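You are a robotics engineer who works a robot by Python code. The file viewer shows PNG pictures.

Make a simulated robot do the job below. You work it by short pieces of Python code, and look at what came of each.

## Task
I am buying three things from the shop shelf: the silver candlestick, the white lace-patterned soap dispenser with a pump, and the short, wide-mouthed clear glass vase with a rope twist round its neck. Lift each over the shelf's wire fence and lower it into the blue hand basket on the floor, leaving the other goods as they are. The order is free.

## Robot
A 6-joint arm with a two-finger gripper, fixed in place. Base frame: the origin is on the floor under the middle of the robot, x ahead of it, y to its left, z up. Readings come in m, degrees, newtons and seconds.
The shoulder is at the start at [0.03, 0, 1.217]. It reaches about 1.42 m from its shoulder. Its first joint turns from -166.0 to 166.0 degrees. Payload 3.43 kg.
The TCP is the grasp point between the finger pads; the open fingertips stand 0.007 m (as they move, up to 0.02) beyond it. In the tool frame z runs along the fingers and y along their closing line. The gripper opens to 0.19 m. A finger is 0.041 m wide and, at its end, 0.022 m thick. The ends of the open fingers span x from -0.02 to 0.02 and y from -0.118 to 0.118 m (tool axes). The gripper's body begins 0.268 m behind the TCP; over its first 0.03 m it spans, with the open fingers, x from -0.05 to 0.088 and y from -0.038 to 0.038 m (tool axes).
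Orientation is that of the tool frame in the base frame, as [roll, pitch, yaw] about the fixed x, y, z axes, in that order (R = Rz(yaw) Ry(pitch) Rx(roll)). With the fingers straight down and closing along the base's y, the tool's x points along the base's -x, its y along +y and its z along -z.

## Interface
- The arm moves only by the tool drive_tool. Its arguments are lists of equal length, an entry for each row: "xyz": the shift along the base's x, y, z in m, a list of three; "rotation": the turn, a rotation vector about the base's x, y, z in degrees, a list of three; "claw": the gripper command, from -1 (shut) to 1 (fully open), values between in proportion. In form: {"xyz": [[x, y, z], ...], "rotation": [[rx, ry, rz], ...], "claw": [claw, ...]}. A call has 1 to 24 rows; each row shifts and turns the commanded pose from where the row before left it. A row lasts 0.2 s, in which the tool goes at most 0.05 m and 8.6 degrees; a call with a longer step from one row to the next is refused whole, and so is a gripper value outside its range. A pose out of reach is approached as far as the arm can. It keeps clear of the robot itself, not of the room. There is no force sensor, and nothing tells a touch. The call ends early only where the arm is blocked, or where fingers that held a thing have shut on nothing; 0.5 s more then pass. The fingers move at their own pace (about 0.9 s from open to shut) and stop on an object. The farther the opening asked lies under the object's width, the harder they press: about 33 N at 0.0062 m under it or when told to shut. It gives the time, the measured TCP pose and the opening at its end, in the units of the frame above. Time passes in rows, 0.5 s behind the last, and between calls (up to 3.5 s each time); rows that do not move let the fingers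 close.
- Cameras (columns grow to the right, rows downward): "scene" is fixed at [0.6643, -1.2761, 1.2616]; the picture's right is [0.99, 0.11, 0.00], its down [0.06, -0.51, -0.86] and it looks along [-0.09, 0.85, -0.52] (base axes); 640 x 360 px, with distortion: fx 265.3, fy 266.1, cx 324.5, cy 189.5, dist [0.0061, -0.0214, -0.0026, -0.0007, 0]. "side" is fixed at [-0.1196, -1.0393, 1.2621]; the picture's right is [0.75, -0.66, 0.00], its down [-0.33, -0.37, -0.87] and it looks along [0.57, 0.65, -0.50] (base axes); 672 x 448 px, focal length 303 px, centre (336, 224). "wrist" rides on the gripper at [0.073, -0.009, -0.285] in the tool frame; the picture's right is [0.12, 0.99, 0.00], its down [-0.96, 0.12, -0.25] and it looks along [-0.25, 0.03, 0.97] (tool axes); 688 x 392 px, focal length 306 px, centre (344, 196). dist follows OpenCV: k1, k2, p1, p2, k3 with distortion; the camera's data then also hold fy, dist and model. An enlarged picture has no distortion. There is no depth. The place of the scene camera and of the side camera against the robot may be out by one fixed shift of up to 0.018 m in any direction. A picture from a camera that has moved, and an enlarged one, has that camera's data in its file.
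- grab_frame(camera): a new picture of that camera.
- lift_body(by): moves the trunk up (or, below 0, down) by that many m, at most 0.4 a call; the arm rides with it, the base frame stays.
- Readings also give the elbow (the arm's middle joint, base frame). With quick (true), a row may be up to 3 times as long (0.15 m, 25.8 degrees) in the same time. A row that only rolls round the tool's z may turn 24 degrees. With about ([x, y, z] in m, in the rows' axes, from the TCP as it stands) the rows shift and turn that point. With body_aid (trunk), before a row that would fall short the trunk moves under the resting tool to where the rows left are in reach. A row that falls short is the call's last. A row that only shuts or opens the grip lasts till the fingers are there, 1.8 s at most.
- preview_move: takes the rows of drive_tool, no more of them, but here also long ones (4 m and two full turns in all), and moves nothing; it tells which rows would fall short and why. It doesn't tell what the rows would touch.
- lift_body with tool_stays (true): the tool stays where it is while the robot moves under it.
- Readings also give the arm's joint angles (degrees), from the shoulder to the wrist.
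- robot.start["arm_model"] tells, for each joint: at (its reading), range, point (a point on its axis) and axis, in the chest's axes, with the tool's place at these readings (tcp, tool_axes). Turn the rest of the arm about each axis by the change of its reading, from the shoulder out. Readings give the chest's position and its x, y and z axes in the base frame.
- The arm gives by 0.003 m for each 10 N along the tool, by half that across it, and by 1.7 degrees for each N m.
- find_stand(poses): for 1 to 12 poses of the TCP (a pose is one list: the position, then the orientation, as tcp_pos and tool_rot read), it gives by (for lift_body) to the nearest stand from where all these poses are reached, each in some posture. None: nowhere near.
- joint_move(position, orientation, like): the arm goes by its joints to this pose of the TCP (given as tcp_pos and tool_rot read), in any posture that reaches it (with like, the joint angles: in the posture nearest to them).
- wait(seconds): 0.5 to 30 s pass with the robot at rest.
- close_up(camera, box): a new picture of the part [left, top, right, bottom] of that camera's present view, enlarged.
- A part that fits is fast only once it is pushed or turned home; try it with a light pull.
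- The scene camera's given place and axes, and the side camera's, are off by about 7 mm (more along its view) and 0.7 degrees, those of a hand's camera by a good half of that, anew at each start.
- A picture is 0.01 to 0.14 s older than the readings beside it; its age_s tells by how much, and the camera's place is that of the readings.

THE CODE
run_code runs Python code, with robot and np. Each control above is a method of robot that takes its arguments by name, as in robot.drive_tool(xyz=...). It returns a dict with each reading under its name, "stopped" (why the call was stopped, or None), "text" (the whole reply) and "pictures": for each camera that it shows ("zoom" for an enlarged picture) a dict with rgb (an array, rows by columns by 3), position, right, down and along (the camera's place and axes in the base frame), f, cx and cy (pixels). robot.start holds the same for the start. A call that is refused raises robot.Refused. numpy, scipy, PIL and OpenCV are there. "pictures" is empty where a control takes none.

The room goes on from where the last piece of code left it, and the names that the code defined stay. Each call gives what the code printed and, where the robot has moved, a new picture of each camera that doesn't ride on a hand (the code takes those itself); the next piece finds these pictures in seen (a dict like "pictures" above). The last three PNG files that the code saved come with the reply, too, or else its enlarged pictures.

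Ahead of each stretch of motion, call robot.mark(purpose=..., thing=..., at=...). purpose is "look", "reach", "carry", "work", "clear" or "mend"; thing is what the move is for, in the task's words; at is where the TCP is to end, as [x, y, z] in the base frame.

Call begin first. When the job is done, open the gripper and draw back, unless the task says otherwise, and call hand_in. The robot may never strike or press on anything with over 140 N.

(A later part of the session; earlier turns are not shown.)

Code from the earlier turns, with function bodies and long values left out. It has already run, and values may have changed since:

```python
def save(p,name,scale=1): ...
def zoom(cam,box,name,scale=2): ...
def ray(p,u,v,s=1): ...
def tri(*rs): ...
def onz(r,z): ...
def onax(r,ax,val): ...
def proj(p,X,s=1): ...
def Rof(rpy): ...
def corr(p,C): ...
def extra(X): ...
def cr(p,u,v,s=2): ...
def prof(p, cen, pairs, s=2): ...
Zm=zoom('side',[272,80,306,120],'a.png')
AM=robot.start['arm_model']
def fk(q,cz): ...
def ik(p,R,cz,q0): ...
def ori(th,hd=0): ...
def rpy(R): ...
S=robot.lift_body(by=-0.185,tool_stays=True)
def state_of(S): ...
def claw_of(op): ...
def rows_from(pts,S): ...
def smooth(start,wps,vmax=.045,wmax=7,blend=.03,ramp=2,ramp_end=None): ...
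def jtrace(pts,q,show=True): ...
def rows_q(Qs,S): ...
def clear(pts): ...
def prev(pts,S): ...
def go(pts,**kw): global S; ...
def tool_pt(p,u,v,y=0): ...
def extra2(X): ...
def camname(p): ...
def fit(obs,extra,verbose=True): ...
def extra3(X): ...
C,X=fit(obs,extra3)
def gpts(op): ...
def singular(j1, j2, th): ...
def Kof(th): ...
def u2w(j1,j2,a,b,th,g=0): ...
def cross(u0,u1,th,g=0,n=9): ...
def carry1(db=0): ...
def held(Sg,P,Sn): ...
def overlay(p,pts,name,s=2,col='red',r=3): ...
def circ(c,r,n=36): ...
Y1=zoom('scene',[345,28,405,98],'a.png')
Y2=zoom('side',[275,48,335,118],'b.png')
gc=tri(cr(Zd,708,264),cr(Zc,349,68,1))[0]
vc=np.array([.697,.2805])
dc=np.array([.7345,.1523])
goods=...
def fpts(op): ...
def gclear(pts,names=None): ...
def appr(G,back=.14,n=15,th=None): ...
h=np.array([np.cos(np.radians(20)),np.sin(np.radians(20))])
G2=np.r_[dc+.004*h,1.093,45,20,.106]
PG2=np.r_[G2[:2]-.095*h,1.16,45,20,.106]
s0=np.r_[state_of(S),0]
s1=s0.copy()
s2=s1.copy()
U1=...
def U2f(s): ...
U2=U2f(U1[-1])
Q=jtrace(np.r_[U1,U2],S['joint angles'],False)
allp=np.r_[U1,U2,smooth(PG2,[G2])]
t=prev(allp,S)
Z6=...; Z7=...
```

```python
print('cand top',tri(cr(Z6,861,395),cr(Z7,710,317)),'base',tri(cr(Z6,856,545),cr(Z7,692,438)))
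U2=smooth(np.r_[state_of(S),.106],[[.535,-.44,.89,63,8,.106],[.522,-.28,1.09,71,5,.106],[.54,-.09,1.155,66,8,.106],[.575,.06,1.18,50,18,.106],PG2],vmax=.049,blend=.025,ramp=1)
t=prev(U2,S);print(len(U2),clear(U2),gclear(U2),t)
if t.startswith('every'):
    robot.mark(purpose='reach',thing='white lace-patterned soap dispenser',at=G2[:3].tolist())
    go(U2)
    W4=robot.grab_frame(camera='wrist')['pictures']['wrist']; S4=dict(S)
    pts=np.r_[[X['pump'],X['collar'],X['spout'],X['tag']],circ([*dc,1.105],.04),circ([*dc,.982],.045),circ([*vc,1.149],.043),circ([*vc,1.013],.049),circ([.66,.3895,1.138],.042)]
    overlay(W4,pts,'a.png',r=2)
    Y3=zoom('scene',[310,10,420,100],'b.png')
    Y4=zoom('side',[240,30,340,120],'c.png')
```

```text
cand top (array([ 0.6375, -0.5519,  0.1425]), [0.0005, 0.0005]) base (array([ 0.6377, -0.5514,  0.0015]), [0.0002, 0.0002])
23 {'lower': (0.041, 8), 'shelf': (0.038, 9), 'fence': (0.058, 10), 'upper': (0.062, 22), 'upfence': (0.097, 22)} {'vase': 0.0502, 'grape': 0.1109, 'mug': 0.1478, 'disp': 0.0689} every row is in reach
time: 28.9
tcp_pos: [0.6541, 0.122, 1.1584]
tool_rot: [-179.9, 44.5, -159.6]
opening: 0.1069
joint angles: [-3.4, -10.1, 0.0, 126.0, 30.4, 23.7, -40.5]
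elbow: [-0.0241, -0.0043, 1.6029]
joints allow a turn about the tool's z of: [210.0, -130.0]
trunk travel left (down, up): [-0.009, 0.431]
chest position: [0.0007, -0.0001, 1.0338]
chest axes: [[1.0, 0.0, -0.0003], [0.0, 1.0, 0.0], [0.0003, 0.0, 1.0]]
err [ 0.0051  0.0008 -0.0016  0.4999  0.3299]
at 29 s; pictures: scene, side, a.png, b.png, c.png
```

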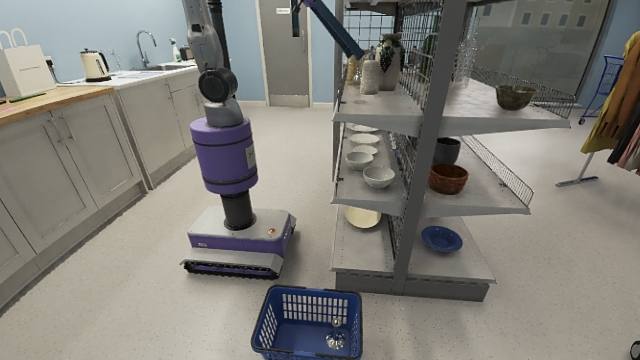

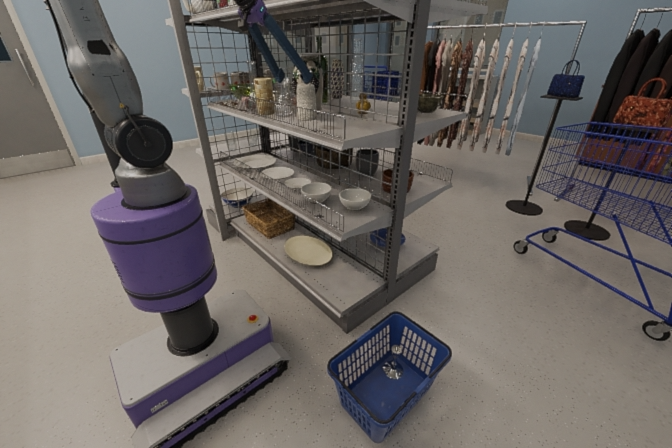

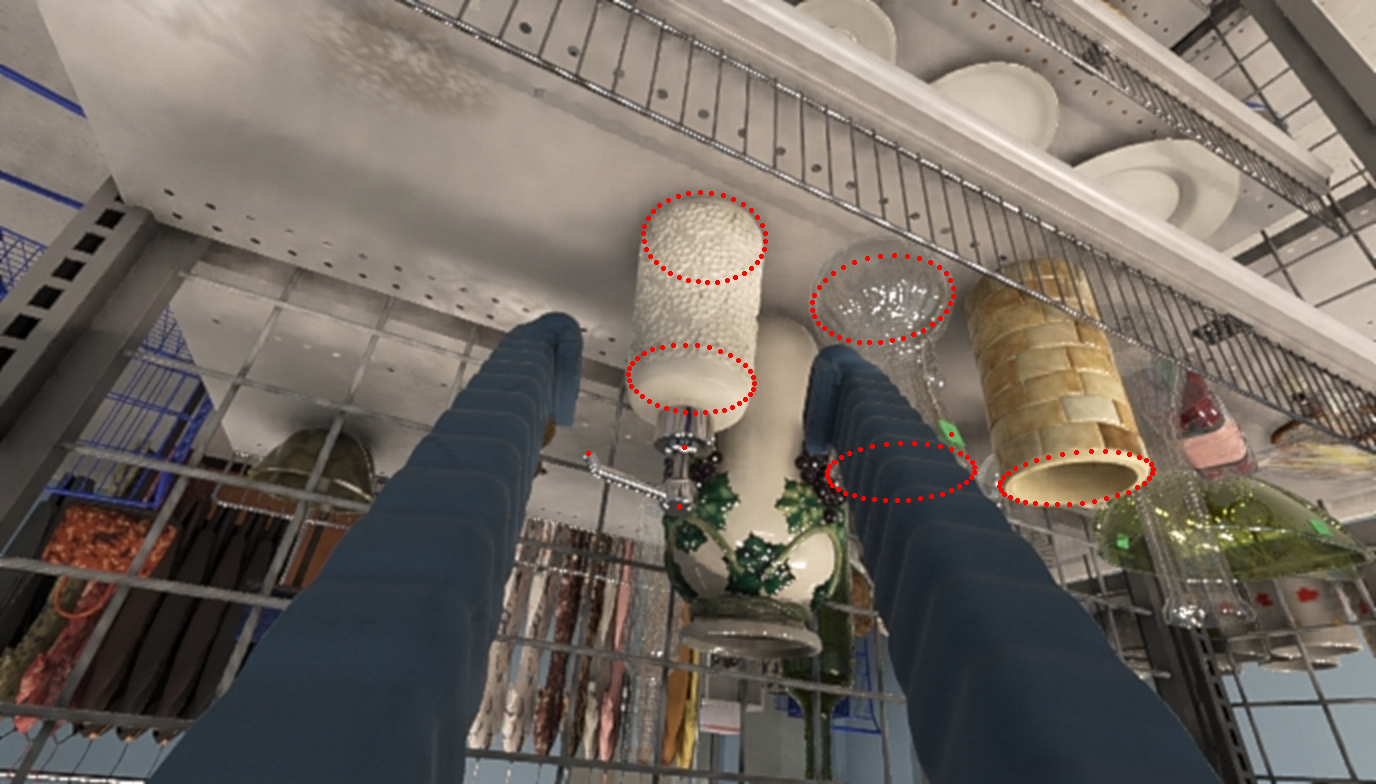

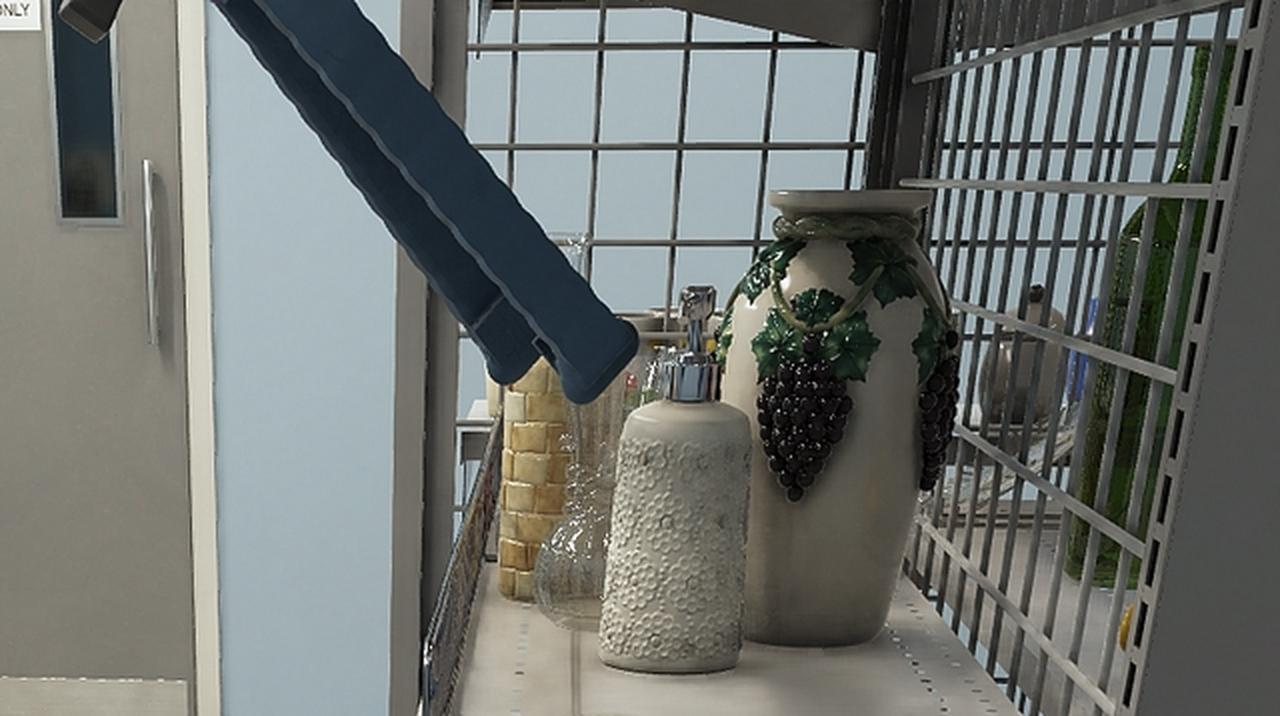

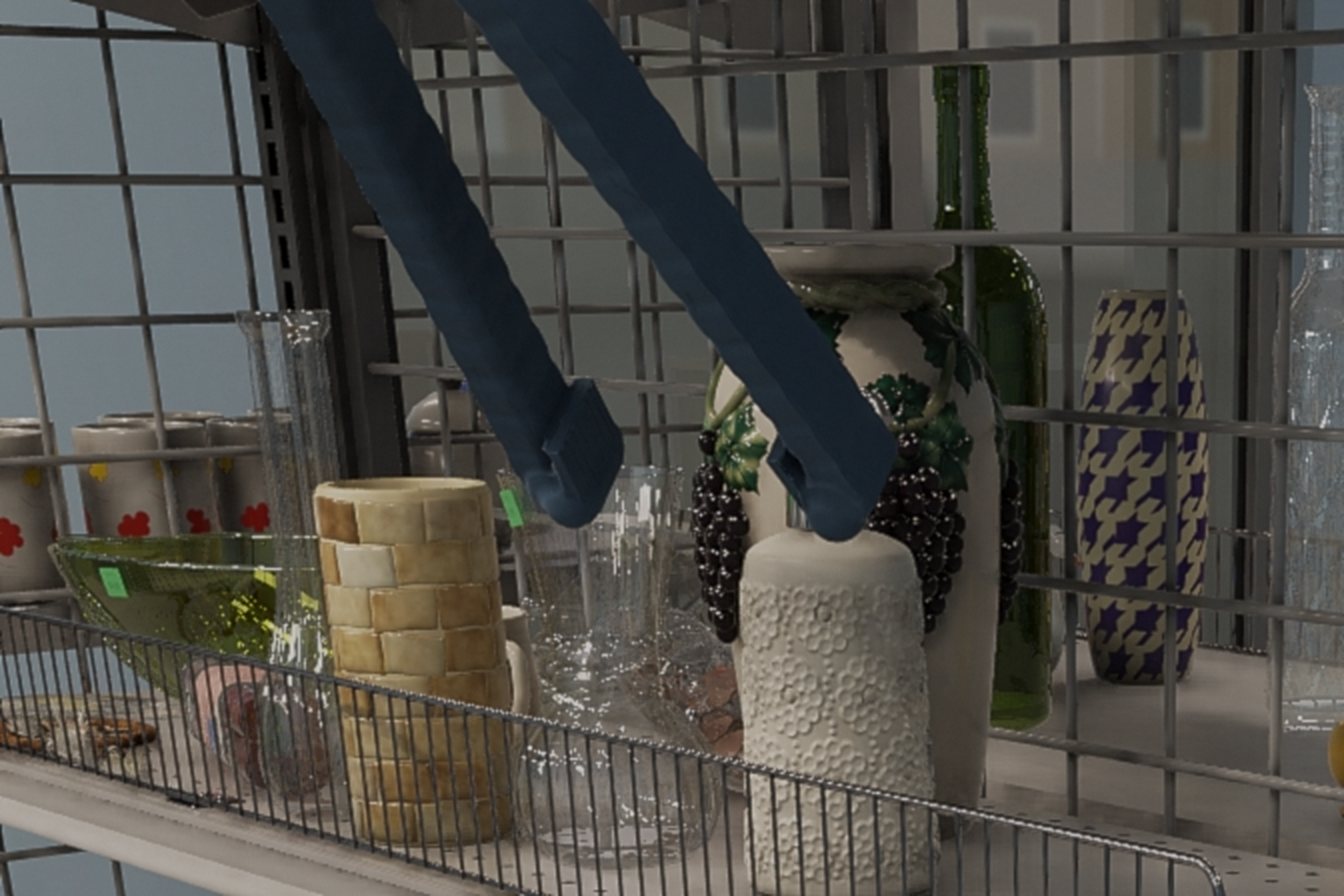

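```python
W4b=robot.grab_frame(camera='wrist')['pictures']['wrist']; print('settled by',W4b['position']-W4['position'])
Wv=zoom('wrist',[390,105,620,265],'c.png')
CMD=dict(tcp_pos=(np.array(S['tcp_pos'])-[.0024,.0019,-.0003]).tolist(),tool_rot=rpy(ori(45.2,20.15)))
def go(pts,**kw):
    global S,CMD
    pts=np.array(pts)
    assert len(pts)<=24
    S=robot.drive_tool(**rows_from(pts,CMD),**kw)
    CMD=dict(tcp_pos=pts[-1][:3].tolist(),tool_rot=rpy(ori(*pts[-1][3:5])))
    print(S['text']); print('err',(state_of(S)-pts[-1][:5]).round(4))
    return S['stopped'] is None
A2=smooth(np.r_[state_of(CMD),.106],[G2],vmax=.028,ramp=1,ramp_end=2)
t=prev(A2,CMD);print(clear(A2),gclear(A2),t)
if t.startswith('every'):
    robot.mark(purpose='reach',thing='white lace-patterned soap dispenser',at=G2[:3].tolist())
    go(np.r_[A2,[np.r_[G2[:5],0]]]); Sg2=dict(S)
    Z3=zoom('wrist',[230,50,470,300],'a.png')
    Y3=zoom('scene',[310,10,420,100],'b.png')
```

```text
settled by [0. 0. 0.]
{'upper': (0.034, 3), 'upfence': (0.065, 5), 'fence': (0.066, 1), 'shelf': (0.085, 5)} {'vase': 0.0224, 'grape': 0.0122, 'mug': 0.1306, 'disp': 0.0115} every row is in reach
time: 31.5
tcp_pos: [0.7414, 0.1538, 1.0946]
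tool_rot: [180.0, 44.6, -160.2]
opening: 0.0782
joint angles: [-7.1, 1.8, 0.0, 123.6, 40.7, 13.8, -49.0]
elbow: [0.0936, 0.0083, 1.6038]
joints allow a turn about the tool's z of: [220.0, -120.0]
trunk travel left (down, up): [-0.009, 0.431]
chest position: [0.001, 0.0, 1.0338]
chest axes: [[1.0, 0.0, -0.0005], [0.0, 1.0, -0.0001], [0.0005, 0.0001, 1.0]]
err [ 0.0031  0.0001  0.0016  0.4    -0.2   ]
at 32 s; pictures: scene, side, c.png, a.png, b.png
```

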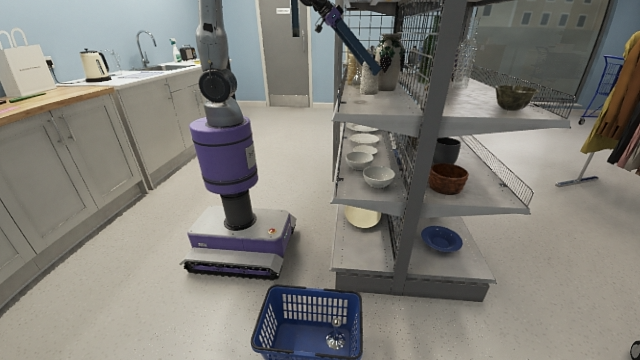

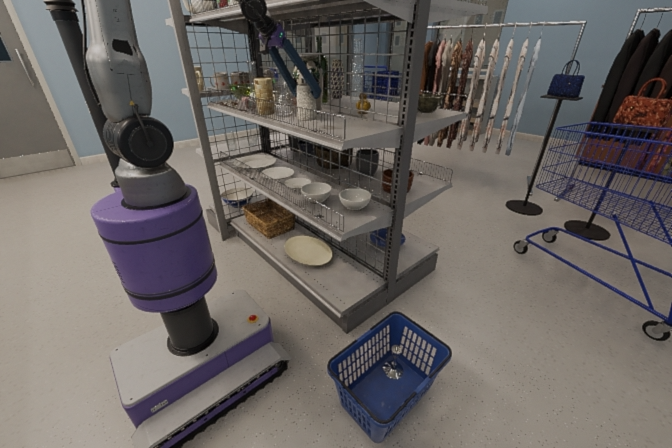

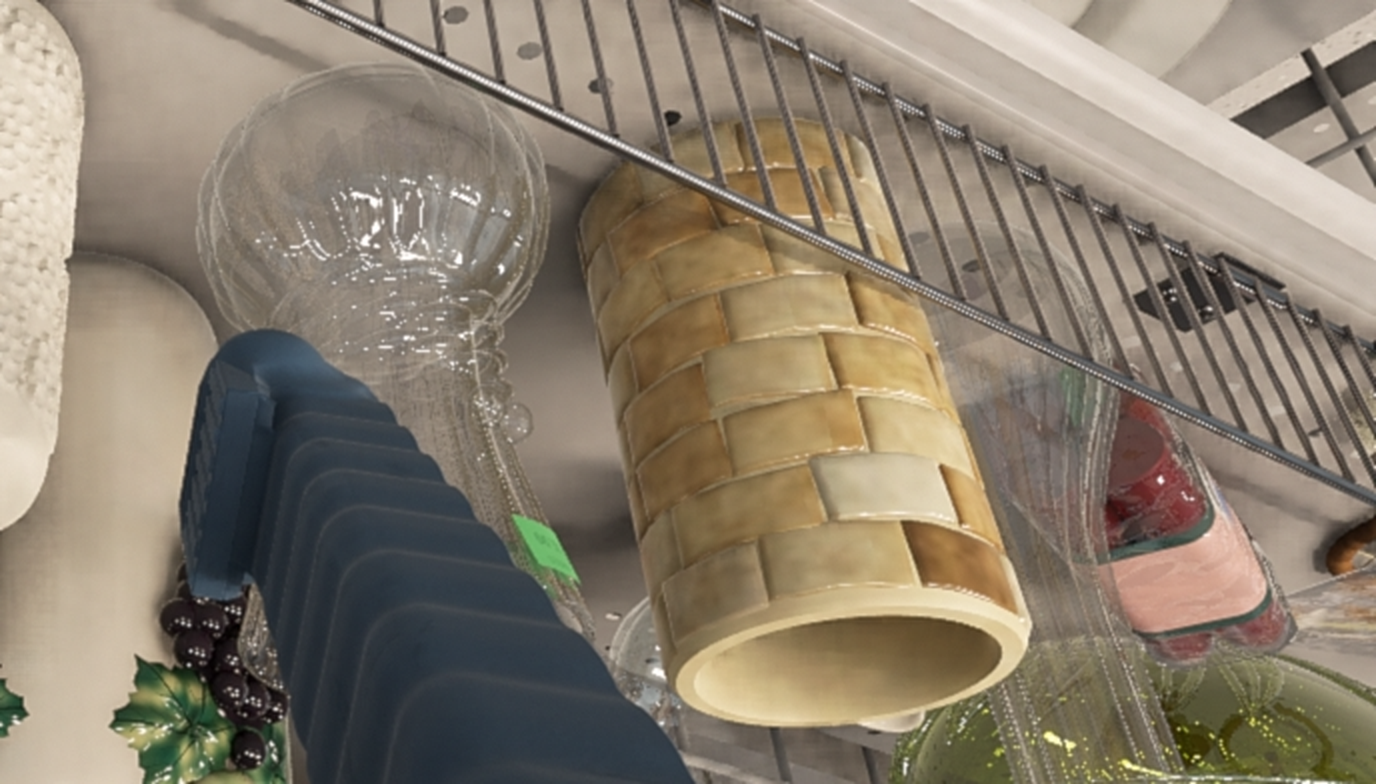

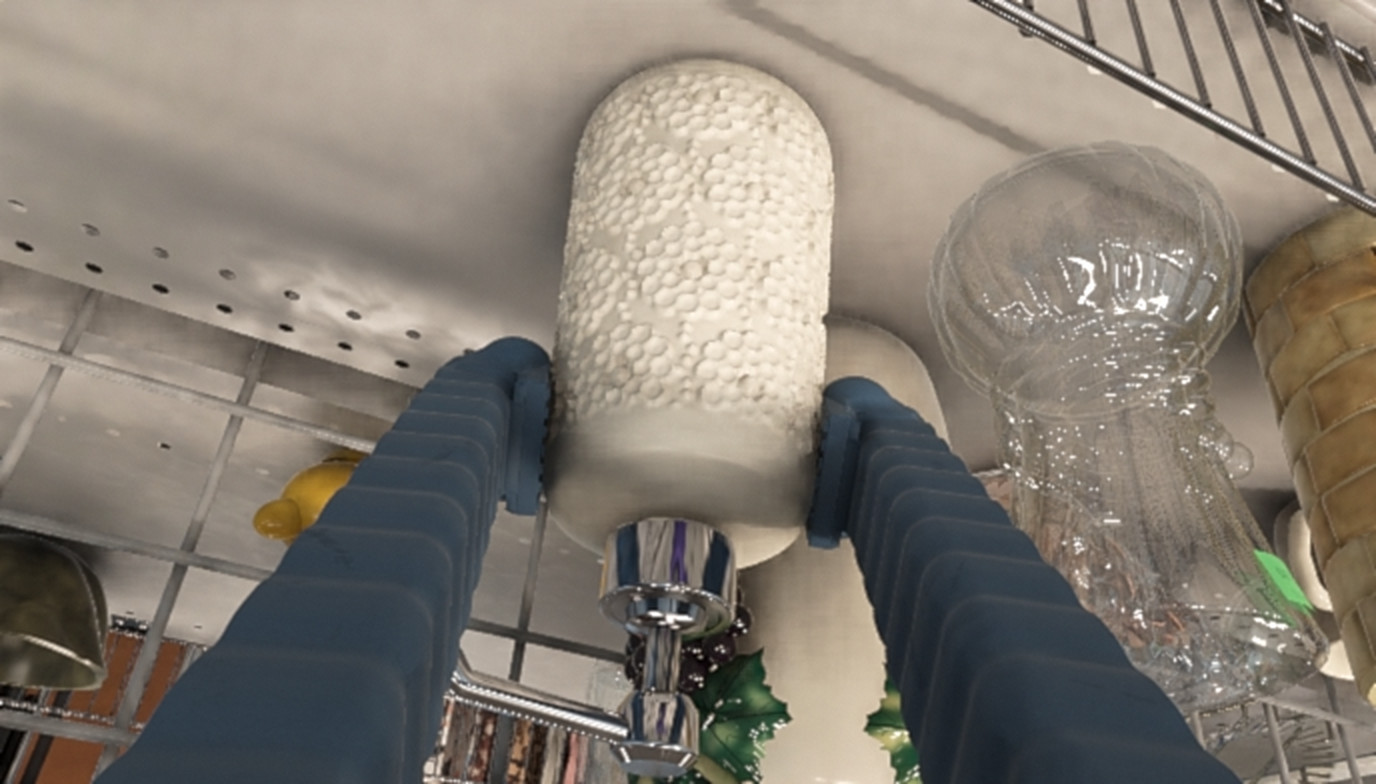

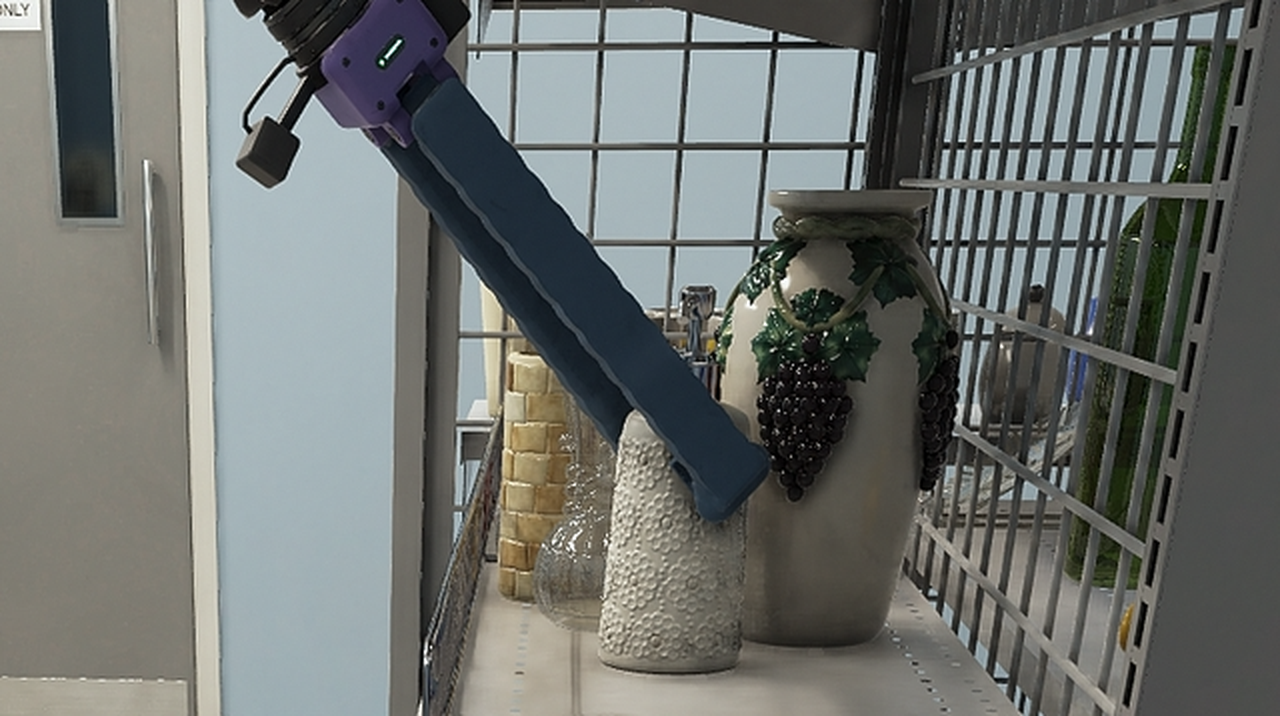

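```python
Wv2=zoom('wrist',[410,85,580,290],'c.png'); Zgrip2=Z3
L2=smooth(np.r_[state_of(CMD),0],[[.734,.151,1.108,45,19,0],[.67,.115,1.205,45,10,0]],blend=.01,vmax=.035,ramp_end=2)
t=prev(L2,CMD);print(L2.round(3),clear(L2),gclear(L2,['vase','grape']),t)
if t.startswith('every') and clear(L2)['upper'][0]>.022:
    robot.mark(purpose='carry',thing='white lace-patterned soap dispenser',at=[.583,-.635,.119])
    go(L2)
    Z3=zoom('wrist',[230,50,470,300],'a.png')
    Y3=zoom('scene',[310,10,420,100],'b.png')
```

```text
[[ 0.735  0.151  1.104 45.    19.247  0.   ]
 [ 0.724  0.145  1.123 45.    17.61   0.   ]
 [ 0.706  0.135  1.15  45.    15.074  0.   ]
 [ 0.688  0.125  1.178 45.    12.537  0.   ]
 [ 0.676  0.118  1.196 45.    10.846  0.   ]
 [ 0.67   0.115  1.205 45.    10.     0.   ]] {'upper': (0.016, 2), 'upfence': (0.061, 3), 'shelf': (0.095, 0), 'fence': (0.095, 0)} {'vase': 0.0664, 'grape': 0.0233} every row is in reach
at 32 s; pictures: scene, side, c.png
```

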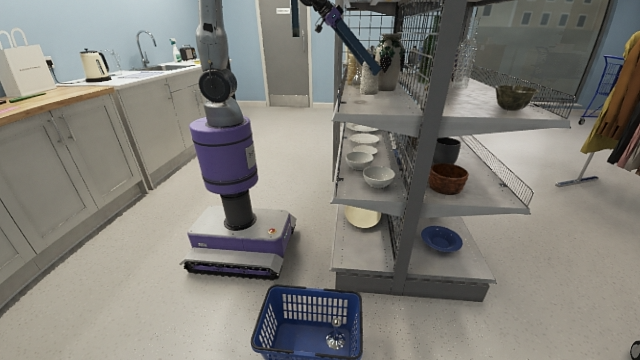

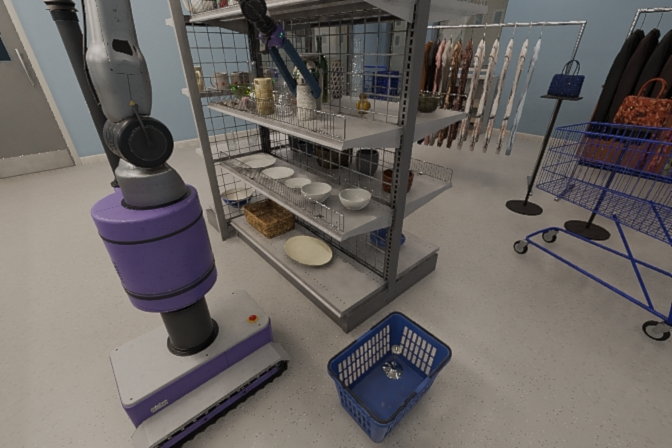

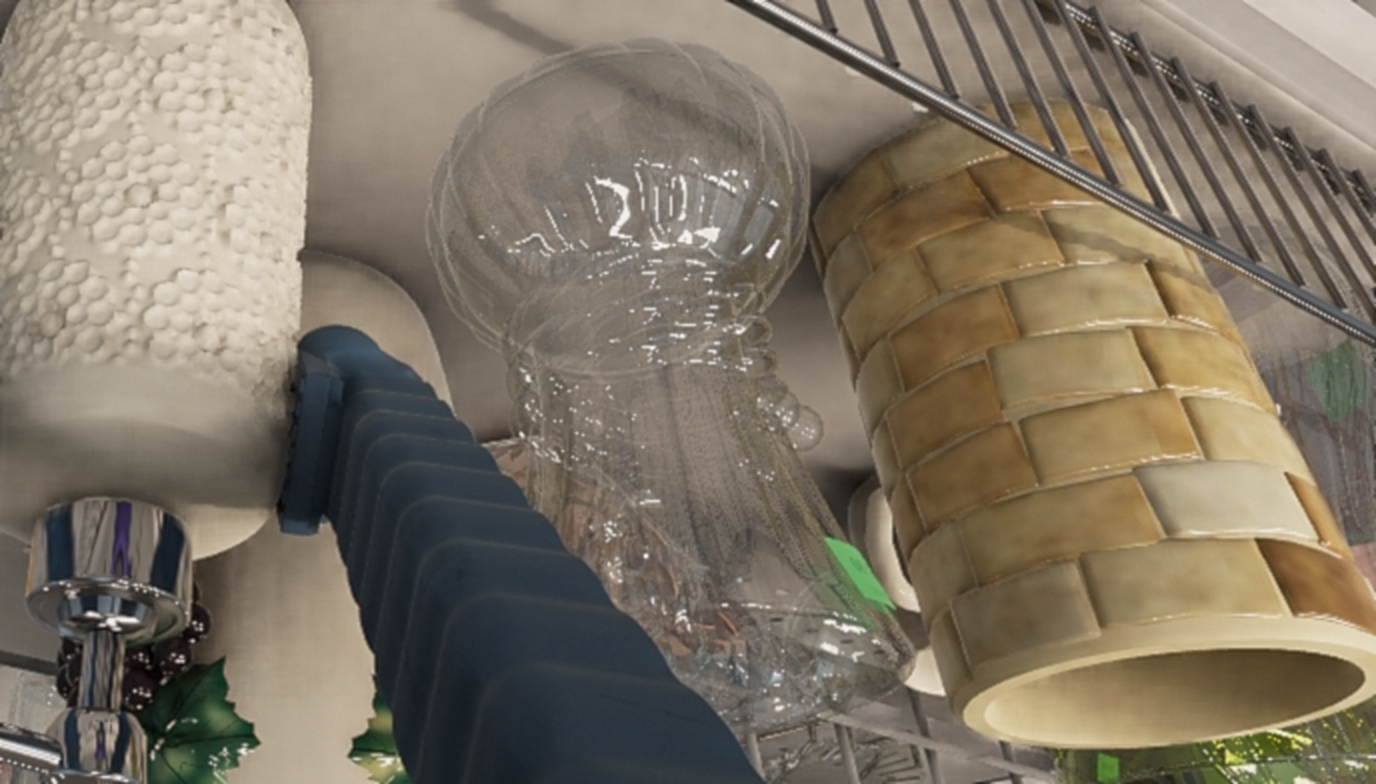

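```python
L2=smooth(np.r_[state_of(CMD),0],[[.731,.150,1.105,45,18.5,0],[.688,.127,1.148,45,12,0],[.664,.11,1.205,45,9,0]],blend=.008,vmax=.033,ramp_end=2)
t=prev(L2,CMD);print(L2.round(3),clear(L2),t)
if t.startswith('every') and clear(L2)['upper'][0]>.022:
    robot.mark(purpose='carry',thing='white lace-patterned soap dispenser',at=[.583,-.635,.119])
    go(L2)
    Z3=zoom('wrist',[230,50,470,300],'a.png')
    Y3=zoom('scene',[310,10,420,100],'b.png')
```

```text
[[ 0.733  0.151  1.101 45.    19.013  0.   ]
 [ 0.722  0.145  1.114 45.    17.073  0.   ]
 [ 0.703  0.135  1.133 45.    14.209  0.   ]
 [ 0.686  0.125  1.154 45.    11.73   0.   ]
 [ 0.675  0.118  1.18  45.    10.339  0.   ]
 [ 0.668  0.113  1.197 45.     9.446  0.   ]
 [ 0.664  0.11   1.205 45.     9.     0.   ]] {'upper': (0.029, 1), 'upfence': (0.068, 0), 'shelf': (0.092, 0), 'fence': (0.092, 0)} every row is in reach
time: 33.4
tcp_pos: [0.6657, 0.1111, 1.2036]
tool_rot: [180.0, 44.9, -170.9]
opening: 0.0775
joint angles: [-10.6, -11.5, 0.0, 121.1, -2.3, 25.4, 3.1]
elbow: [-0.0391, -0.0127, 1.6028]
joints allow a turn about the tool's z of: [170.0, -170.0]
trunk travel left (down, up): [-0.009, 0.431]
chest position: [0.0012, 0.0, 1.0338]
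chest axes: [[1.0, 0.0, -0.0007], [0.0, 1.0, -0.0001], [0.0007, 0.0001, 1.0]]
err [ 0.0017  0.0011 -0.0014  0.1     0.1   ]
at 33 s; pictures: scene, side, a.png, b.png
```

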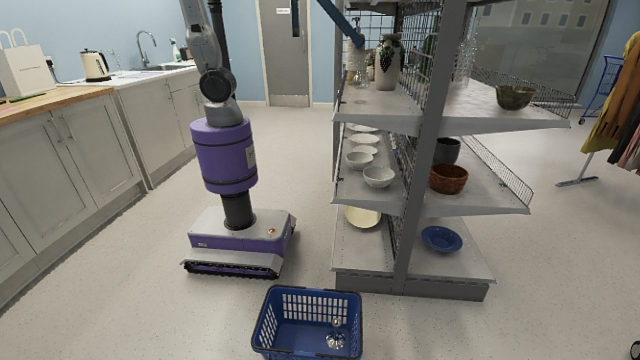

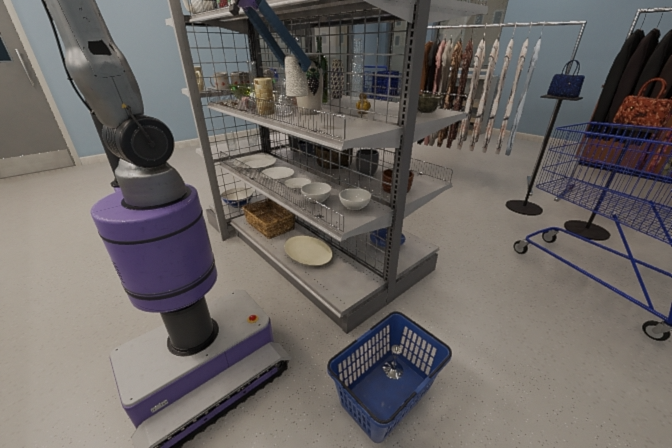

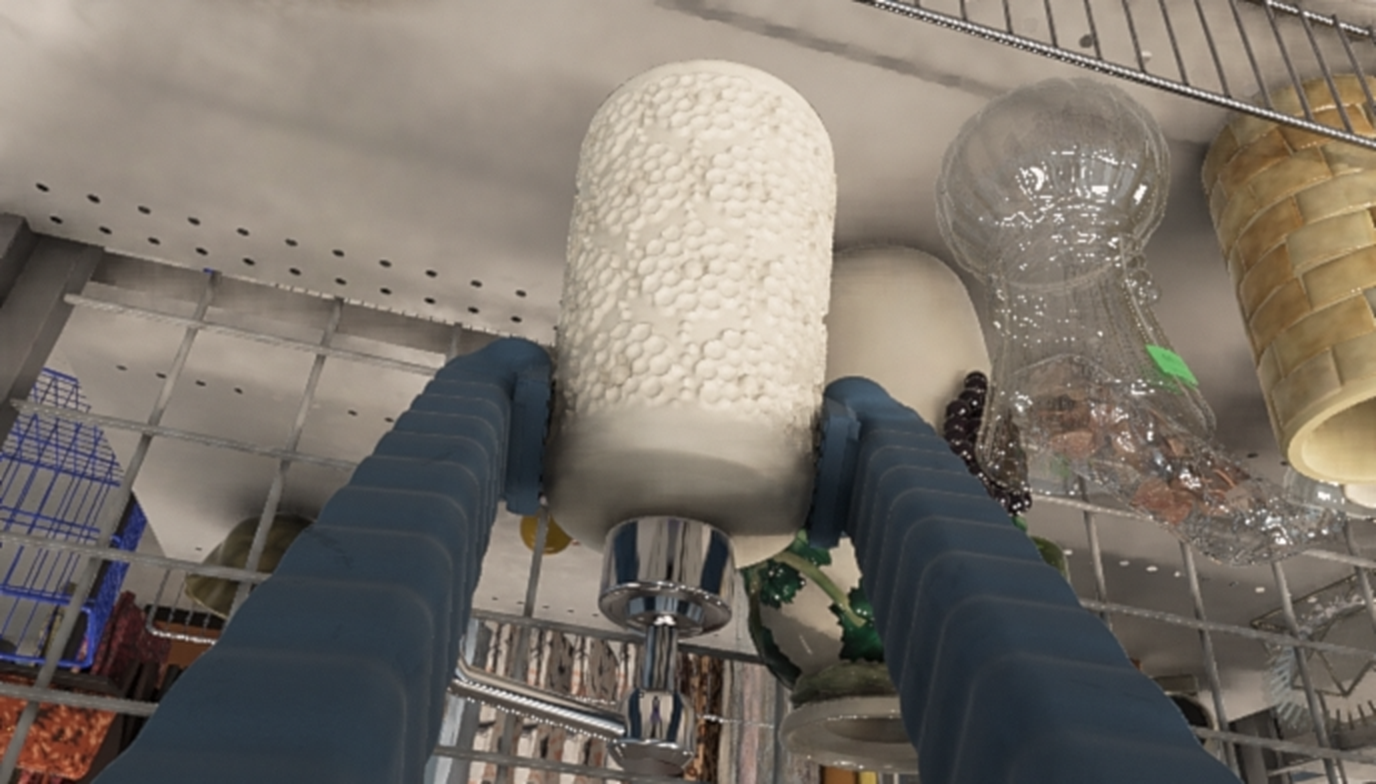

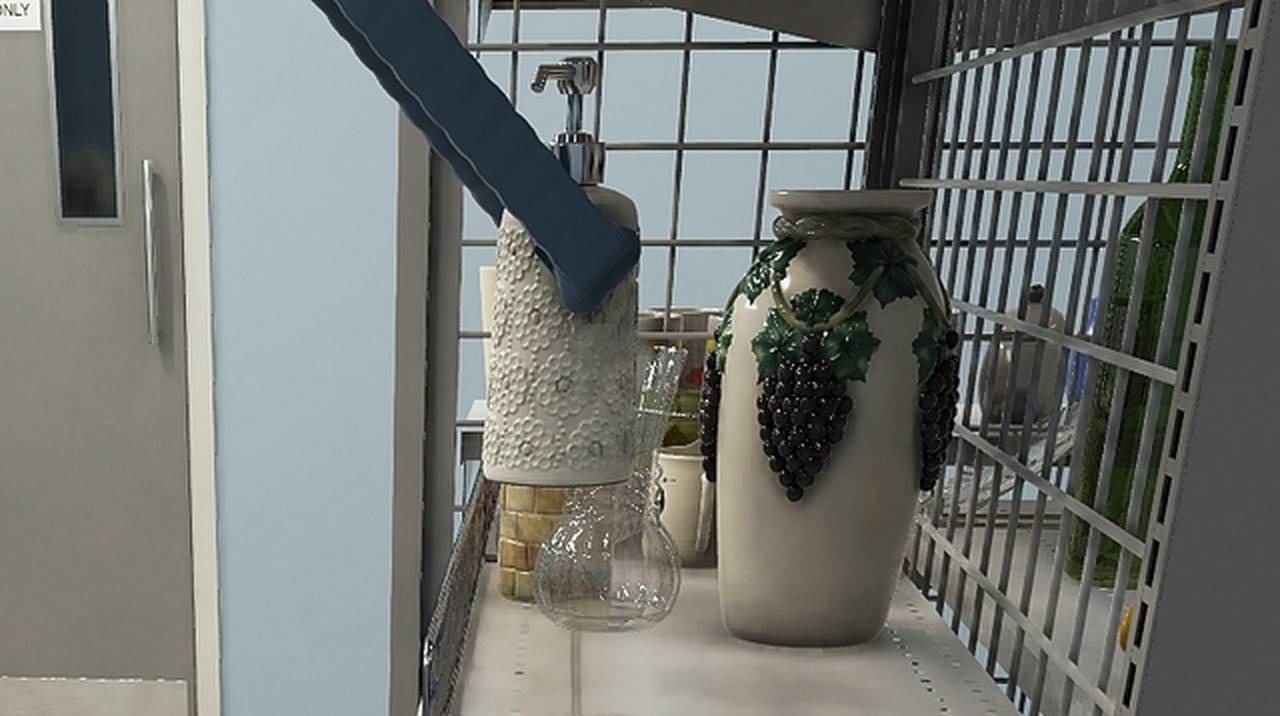

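```python
Wv3=zoom('wrist',[410,60,590,250],'c.png'); Sv3=dict(S)
P2=[.585,-.635,.121,45,5,0]
wp2=[[.60,.0,1.21,45,-5,0],[.552,-.12,1.21,45,-18,0],[.545,-.23,1.21,45,-32,0],[.59,-.36,1.205,45,-45,0],[.64,-.45,1.175,45,-33,0],[.635,-.53,1.09,45,-15,0],[.61,-.595,.90,45,0,0],[.603,-.607,.80,45,2,0]]
C2=smooth(np.r_[state_of(CMD),0],wp2,blend=.02,vmax=.049)
D2=smooth(C2[-1],[[.585,-.635,.45,45,6,0],P2],vmax=.048,ramp_end=4)
Q=jtrace(np.r_[C2,D2],S['joint angles'],False); print(Q[:,[0,1,4,5,6]].round(0).astype(int).tolist())
t=prev(C2,CMD);t2=prev(np.r_[C2,D2],CMD);print(len(C2),t,t2,clear(np.r_[C2,D2]))
if t.startswith('every') and t2.startswith('every') and len(C2)<=24:
    robot.mark(purpose='carry',thing='white lace-patterned soap dispenser',at=P2[:3])
    go(C2)
    Z3=zoom('wrist',[230,50,470,300],'a.png')
    Y5=zoom('scene',[340,45,395,100],'b.png')
```

```text
[[-10, -12, -5, 25, 6], [-9, -14, -8, 26, 11], [-7, -17, -13, 28, 17], [-4, -20, -15, 29, 21], [0, -21, -16, 30, 22], [5, -22, -16, 30, 22], [9, -22, -17, 31, 24], [13, -21, -20, 31, 28], [16, -18, -23, 31, 32], [19, -15, -26, 30, 36], [22, -11, -29, 30, 40], [26, -7, -26, 28, 36], [33, -3, -10, 23, 14], [39, 1, 13, 21, -17], [46, 5, 38, 23, -51], [52, 10, 53, 29, -73], [56, 15, 60, 33, -88], [58, 19, 65, 36, -99], [61, 24, 68, 38, -108], [63, 29, 70, 41, -115], [64, 33, 71, 42, -121], [65, 37, 74, 42, -127], [65, 40, 76, 42, -131], [66, 41, 77, 42, -133], [66, 43, 78, 42, -135], [66, 45, 80, 42, -138], [66, 49, 83, 42, -143], [67, 54, 86, 42, -147], [67, 58, 87, 42, -151], [67, 62, 89, 42, -154], [68, 67, 90, 43, -156], [68, 71, 90, 43, -158], [68, 75, 91, 43, -159], [68, 80, 92, 43, -160], [68, 84, 92, 43, -161], [68, 89, 92, 43, -161], [68, 93, 92, 43, -160], [68, 98, 91, 43, -159], [68, 102, 89, 43, -156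], [68, 106, 88, 43, -154], [68, 108, 87, 43, -152], [68, 109, 86, 43, -151]]
24 every row is in reach every row is in reach {'upper': (0.048, 0), 'upfence': (0.089, 0), 'rimR': (0.055, 41), 'rimN': (0.022, 41), 'rimF': (0.12, 39)}
time: 39.1
tcp_pos: [0.6076, -0.6052, 0.7976]
tool_rot: [179.9, 44.9, -177.9]
opening: 0.0775
joint angles: [65.3, 41.3, 0.0, 106.2, 76.9, 42.1, -132.2]
elbow: [0.2027, -0.3721, 1.4332]
joints allow a turn about the tool's z of: [300.0, -40.0]
trunk travel left (down, up): [-0.009, 0.431]
chest position: [0.0013, -0.0003, 1.0338]
chest axes: [[1.0, 0.0, -0.0008], [0.0, 1.0, 0.0002], [0.0008, -0.0002, 1.0]]
err [ 0.0046  0.0018 -0.0024  0.0999  0.1706]
at 39 s; pictures: scene, side, c.png, a.png, b.png
```

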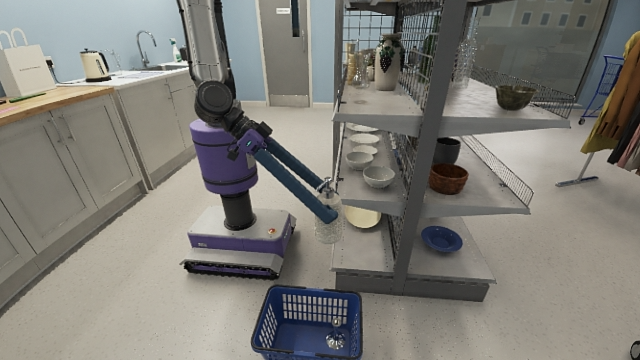

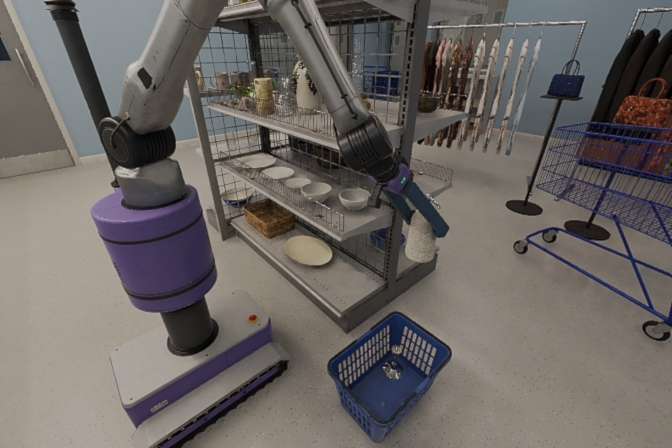

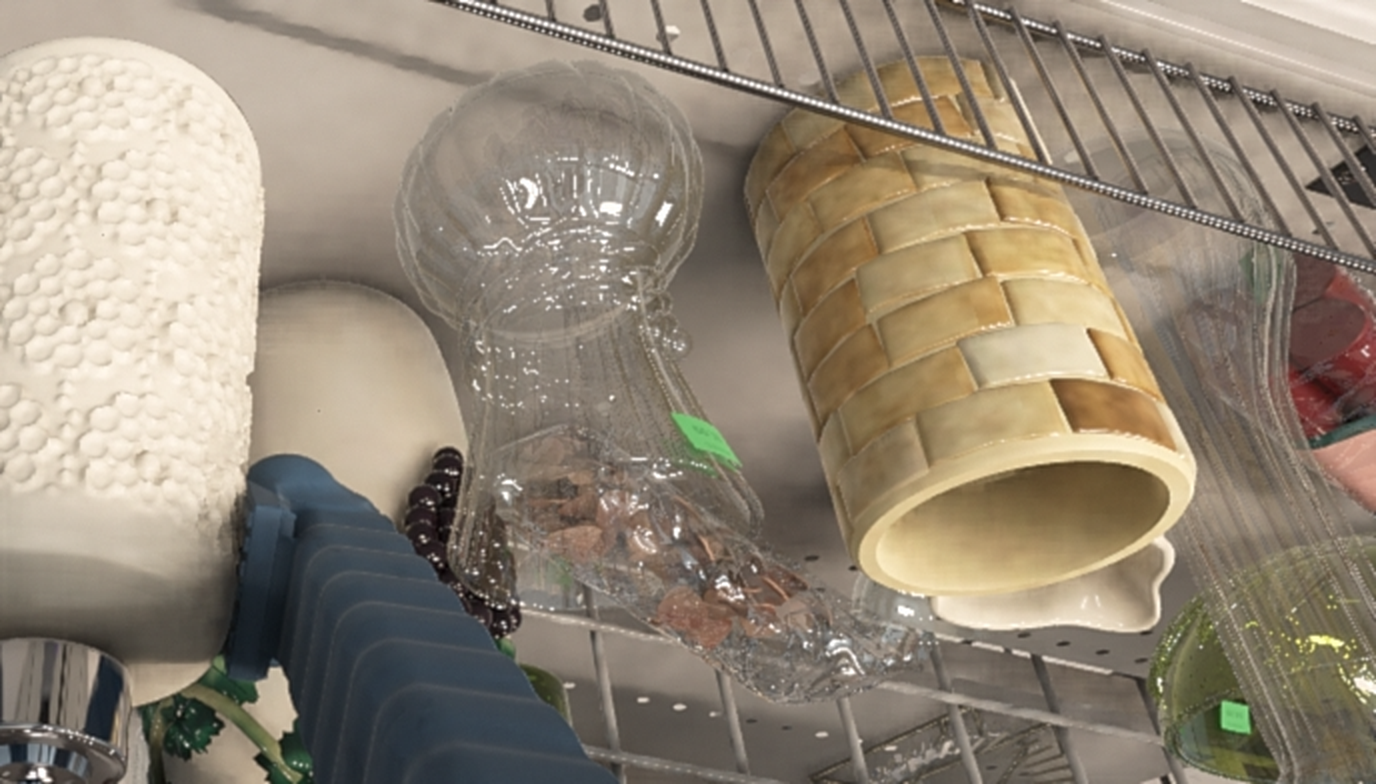

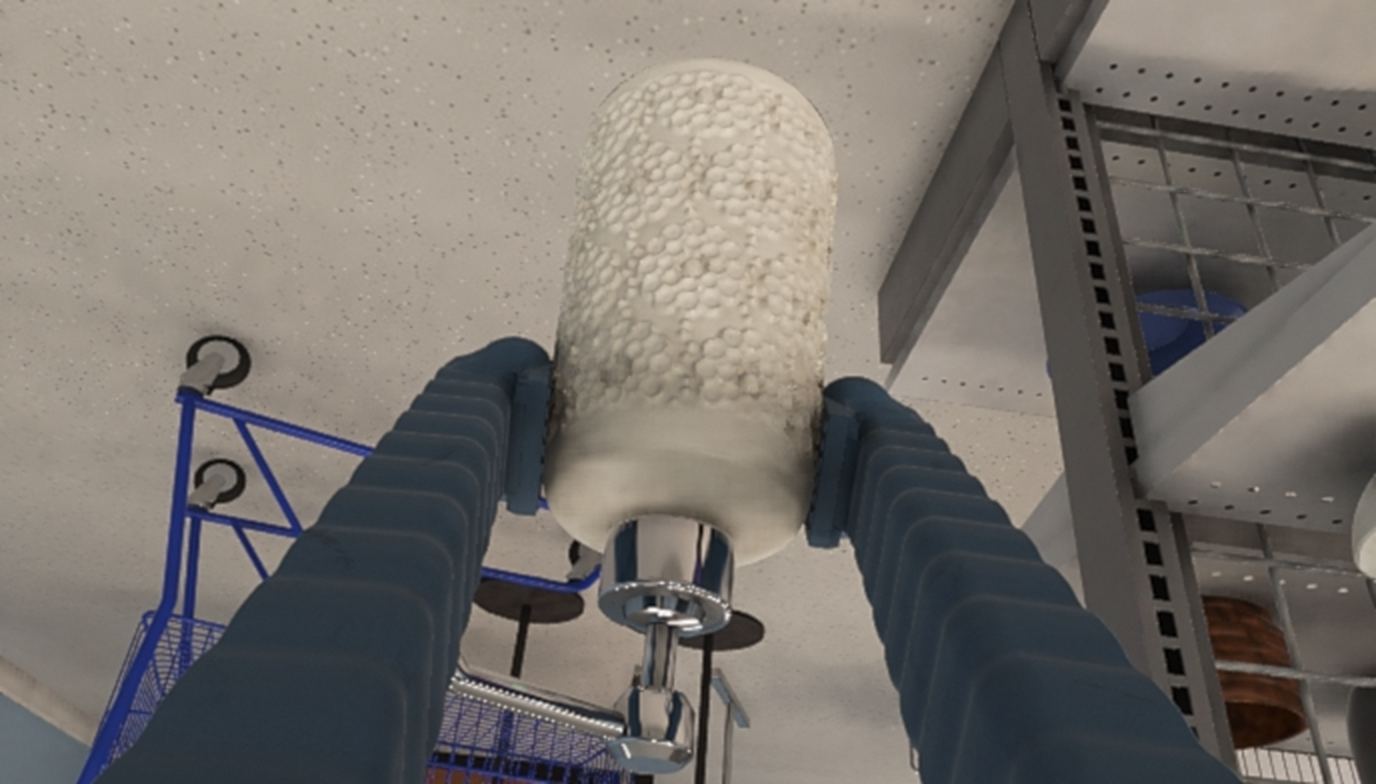

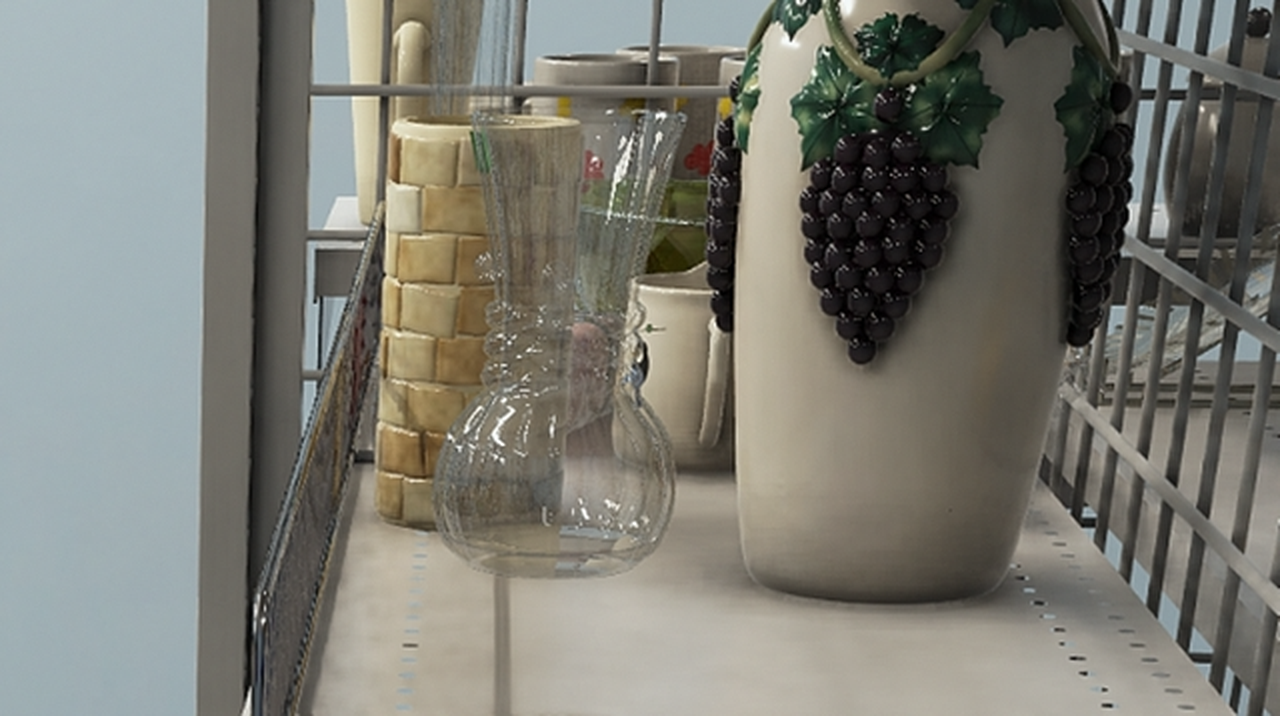

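```python
CMD['tcp_pos']=(np.array(CMD['tcp_pos'])+[.003,.001,0]).tolist()
P2=[.585,-.635,.1215,45,5,0]
D2=smooth(np.r_[state_of(CMD),0],[[.585,-.635,.45,45,6,0],P2],vmax=.048,ramp_end=4)
t=prev(D2,CMD);print(len(D2),t,clear(D2))
if t.startswith('every'):
    robot.mark(purpose='carry',thing='white lace-patterned soap dispenser',at=P2[:3])
    go(D2)
    Z3=zoom('wrist',[230,50,470,300],'a.png')
    Z6=zoom('scene',[235,275,385,360],'b.png')
    Y6=zoom('side',[255,60,325,125],'c.png')
```

```text
18 every row is in reach {'rimR': (0.055, 17), 'rimN': (0.022, 17), 'rimF': (0.12, 15)}
time: 43.8
tcp_pos: [0.583, -0.6337, 0.1246]
tool_rot: [179.8, 44.8, -174.9]
opening: 0.0775
joint angles: [68.4, 108.4, 0.0, 52.3, 85.8, 42.7, -151.9]
elbow: [0.2224, -0.4898, 0.8154]
joints allow a turn about the tool's z of: [320.0, -20.0]
trunk travel left (down, up): [-0.009, 0.431]
chest position: [0.0013, -0.0005, 1.0338]
chest axes: [[1.0, 0.0, -0.0008], [0.0, 1.0, 0.0004], [0.0008, -0.0004, 1.0]]
err [-0.002   0.0013  0.0031  0.1997  0.2409]
at 44 s; pictures: scene, side, a.png, b.png, c.png
```

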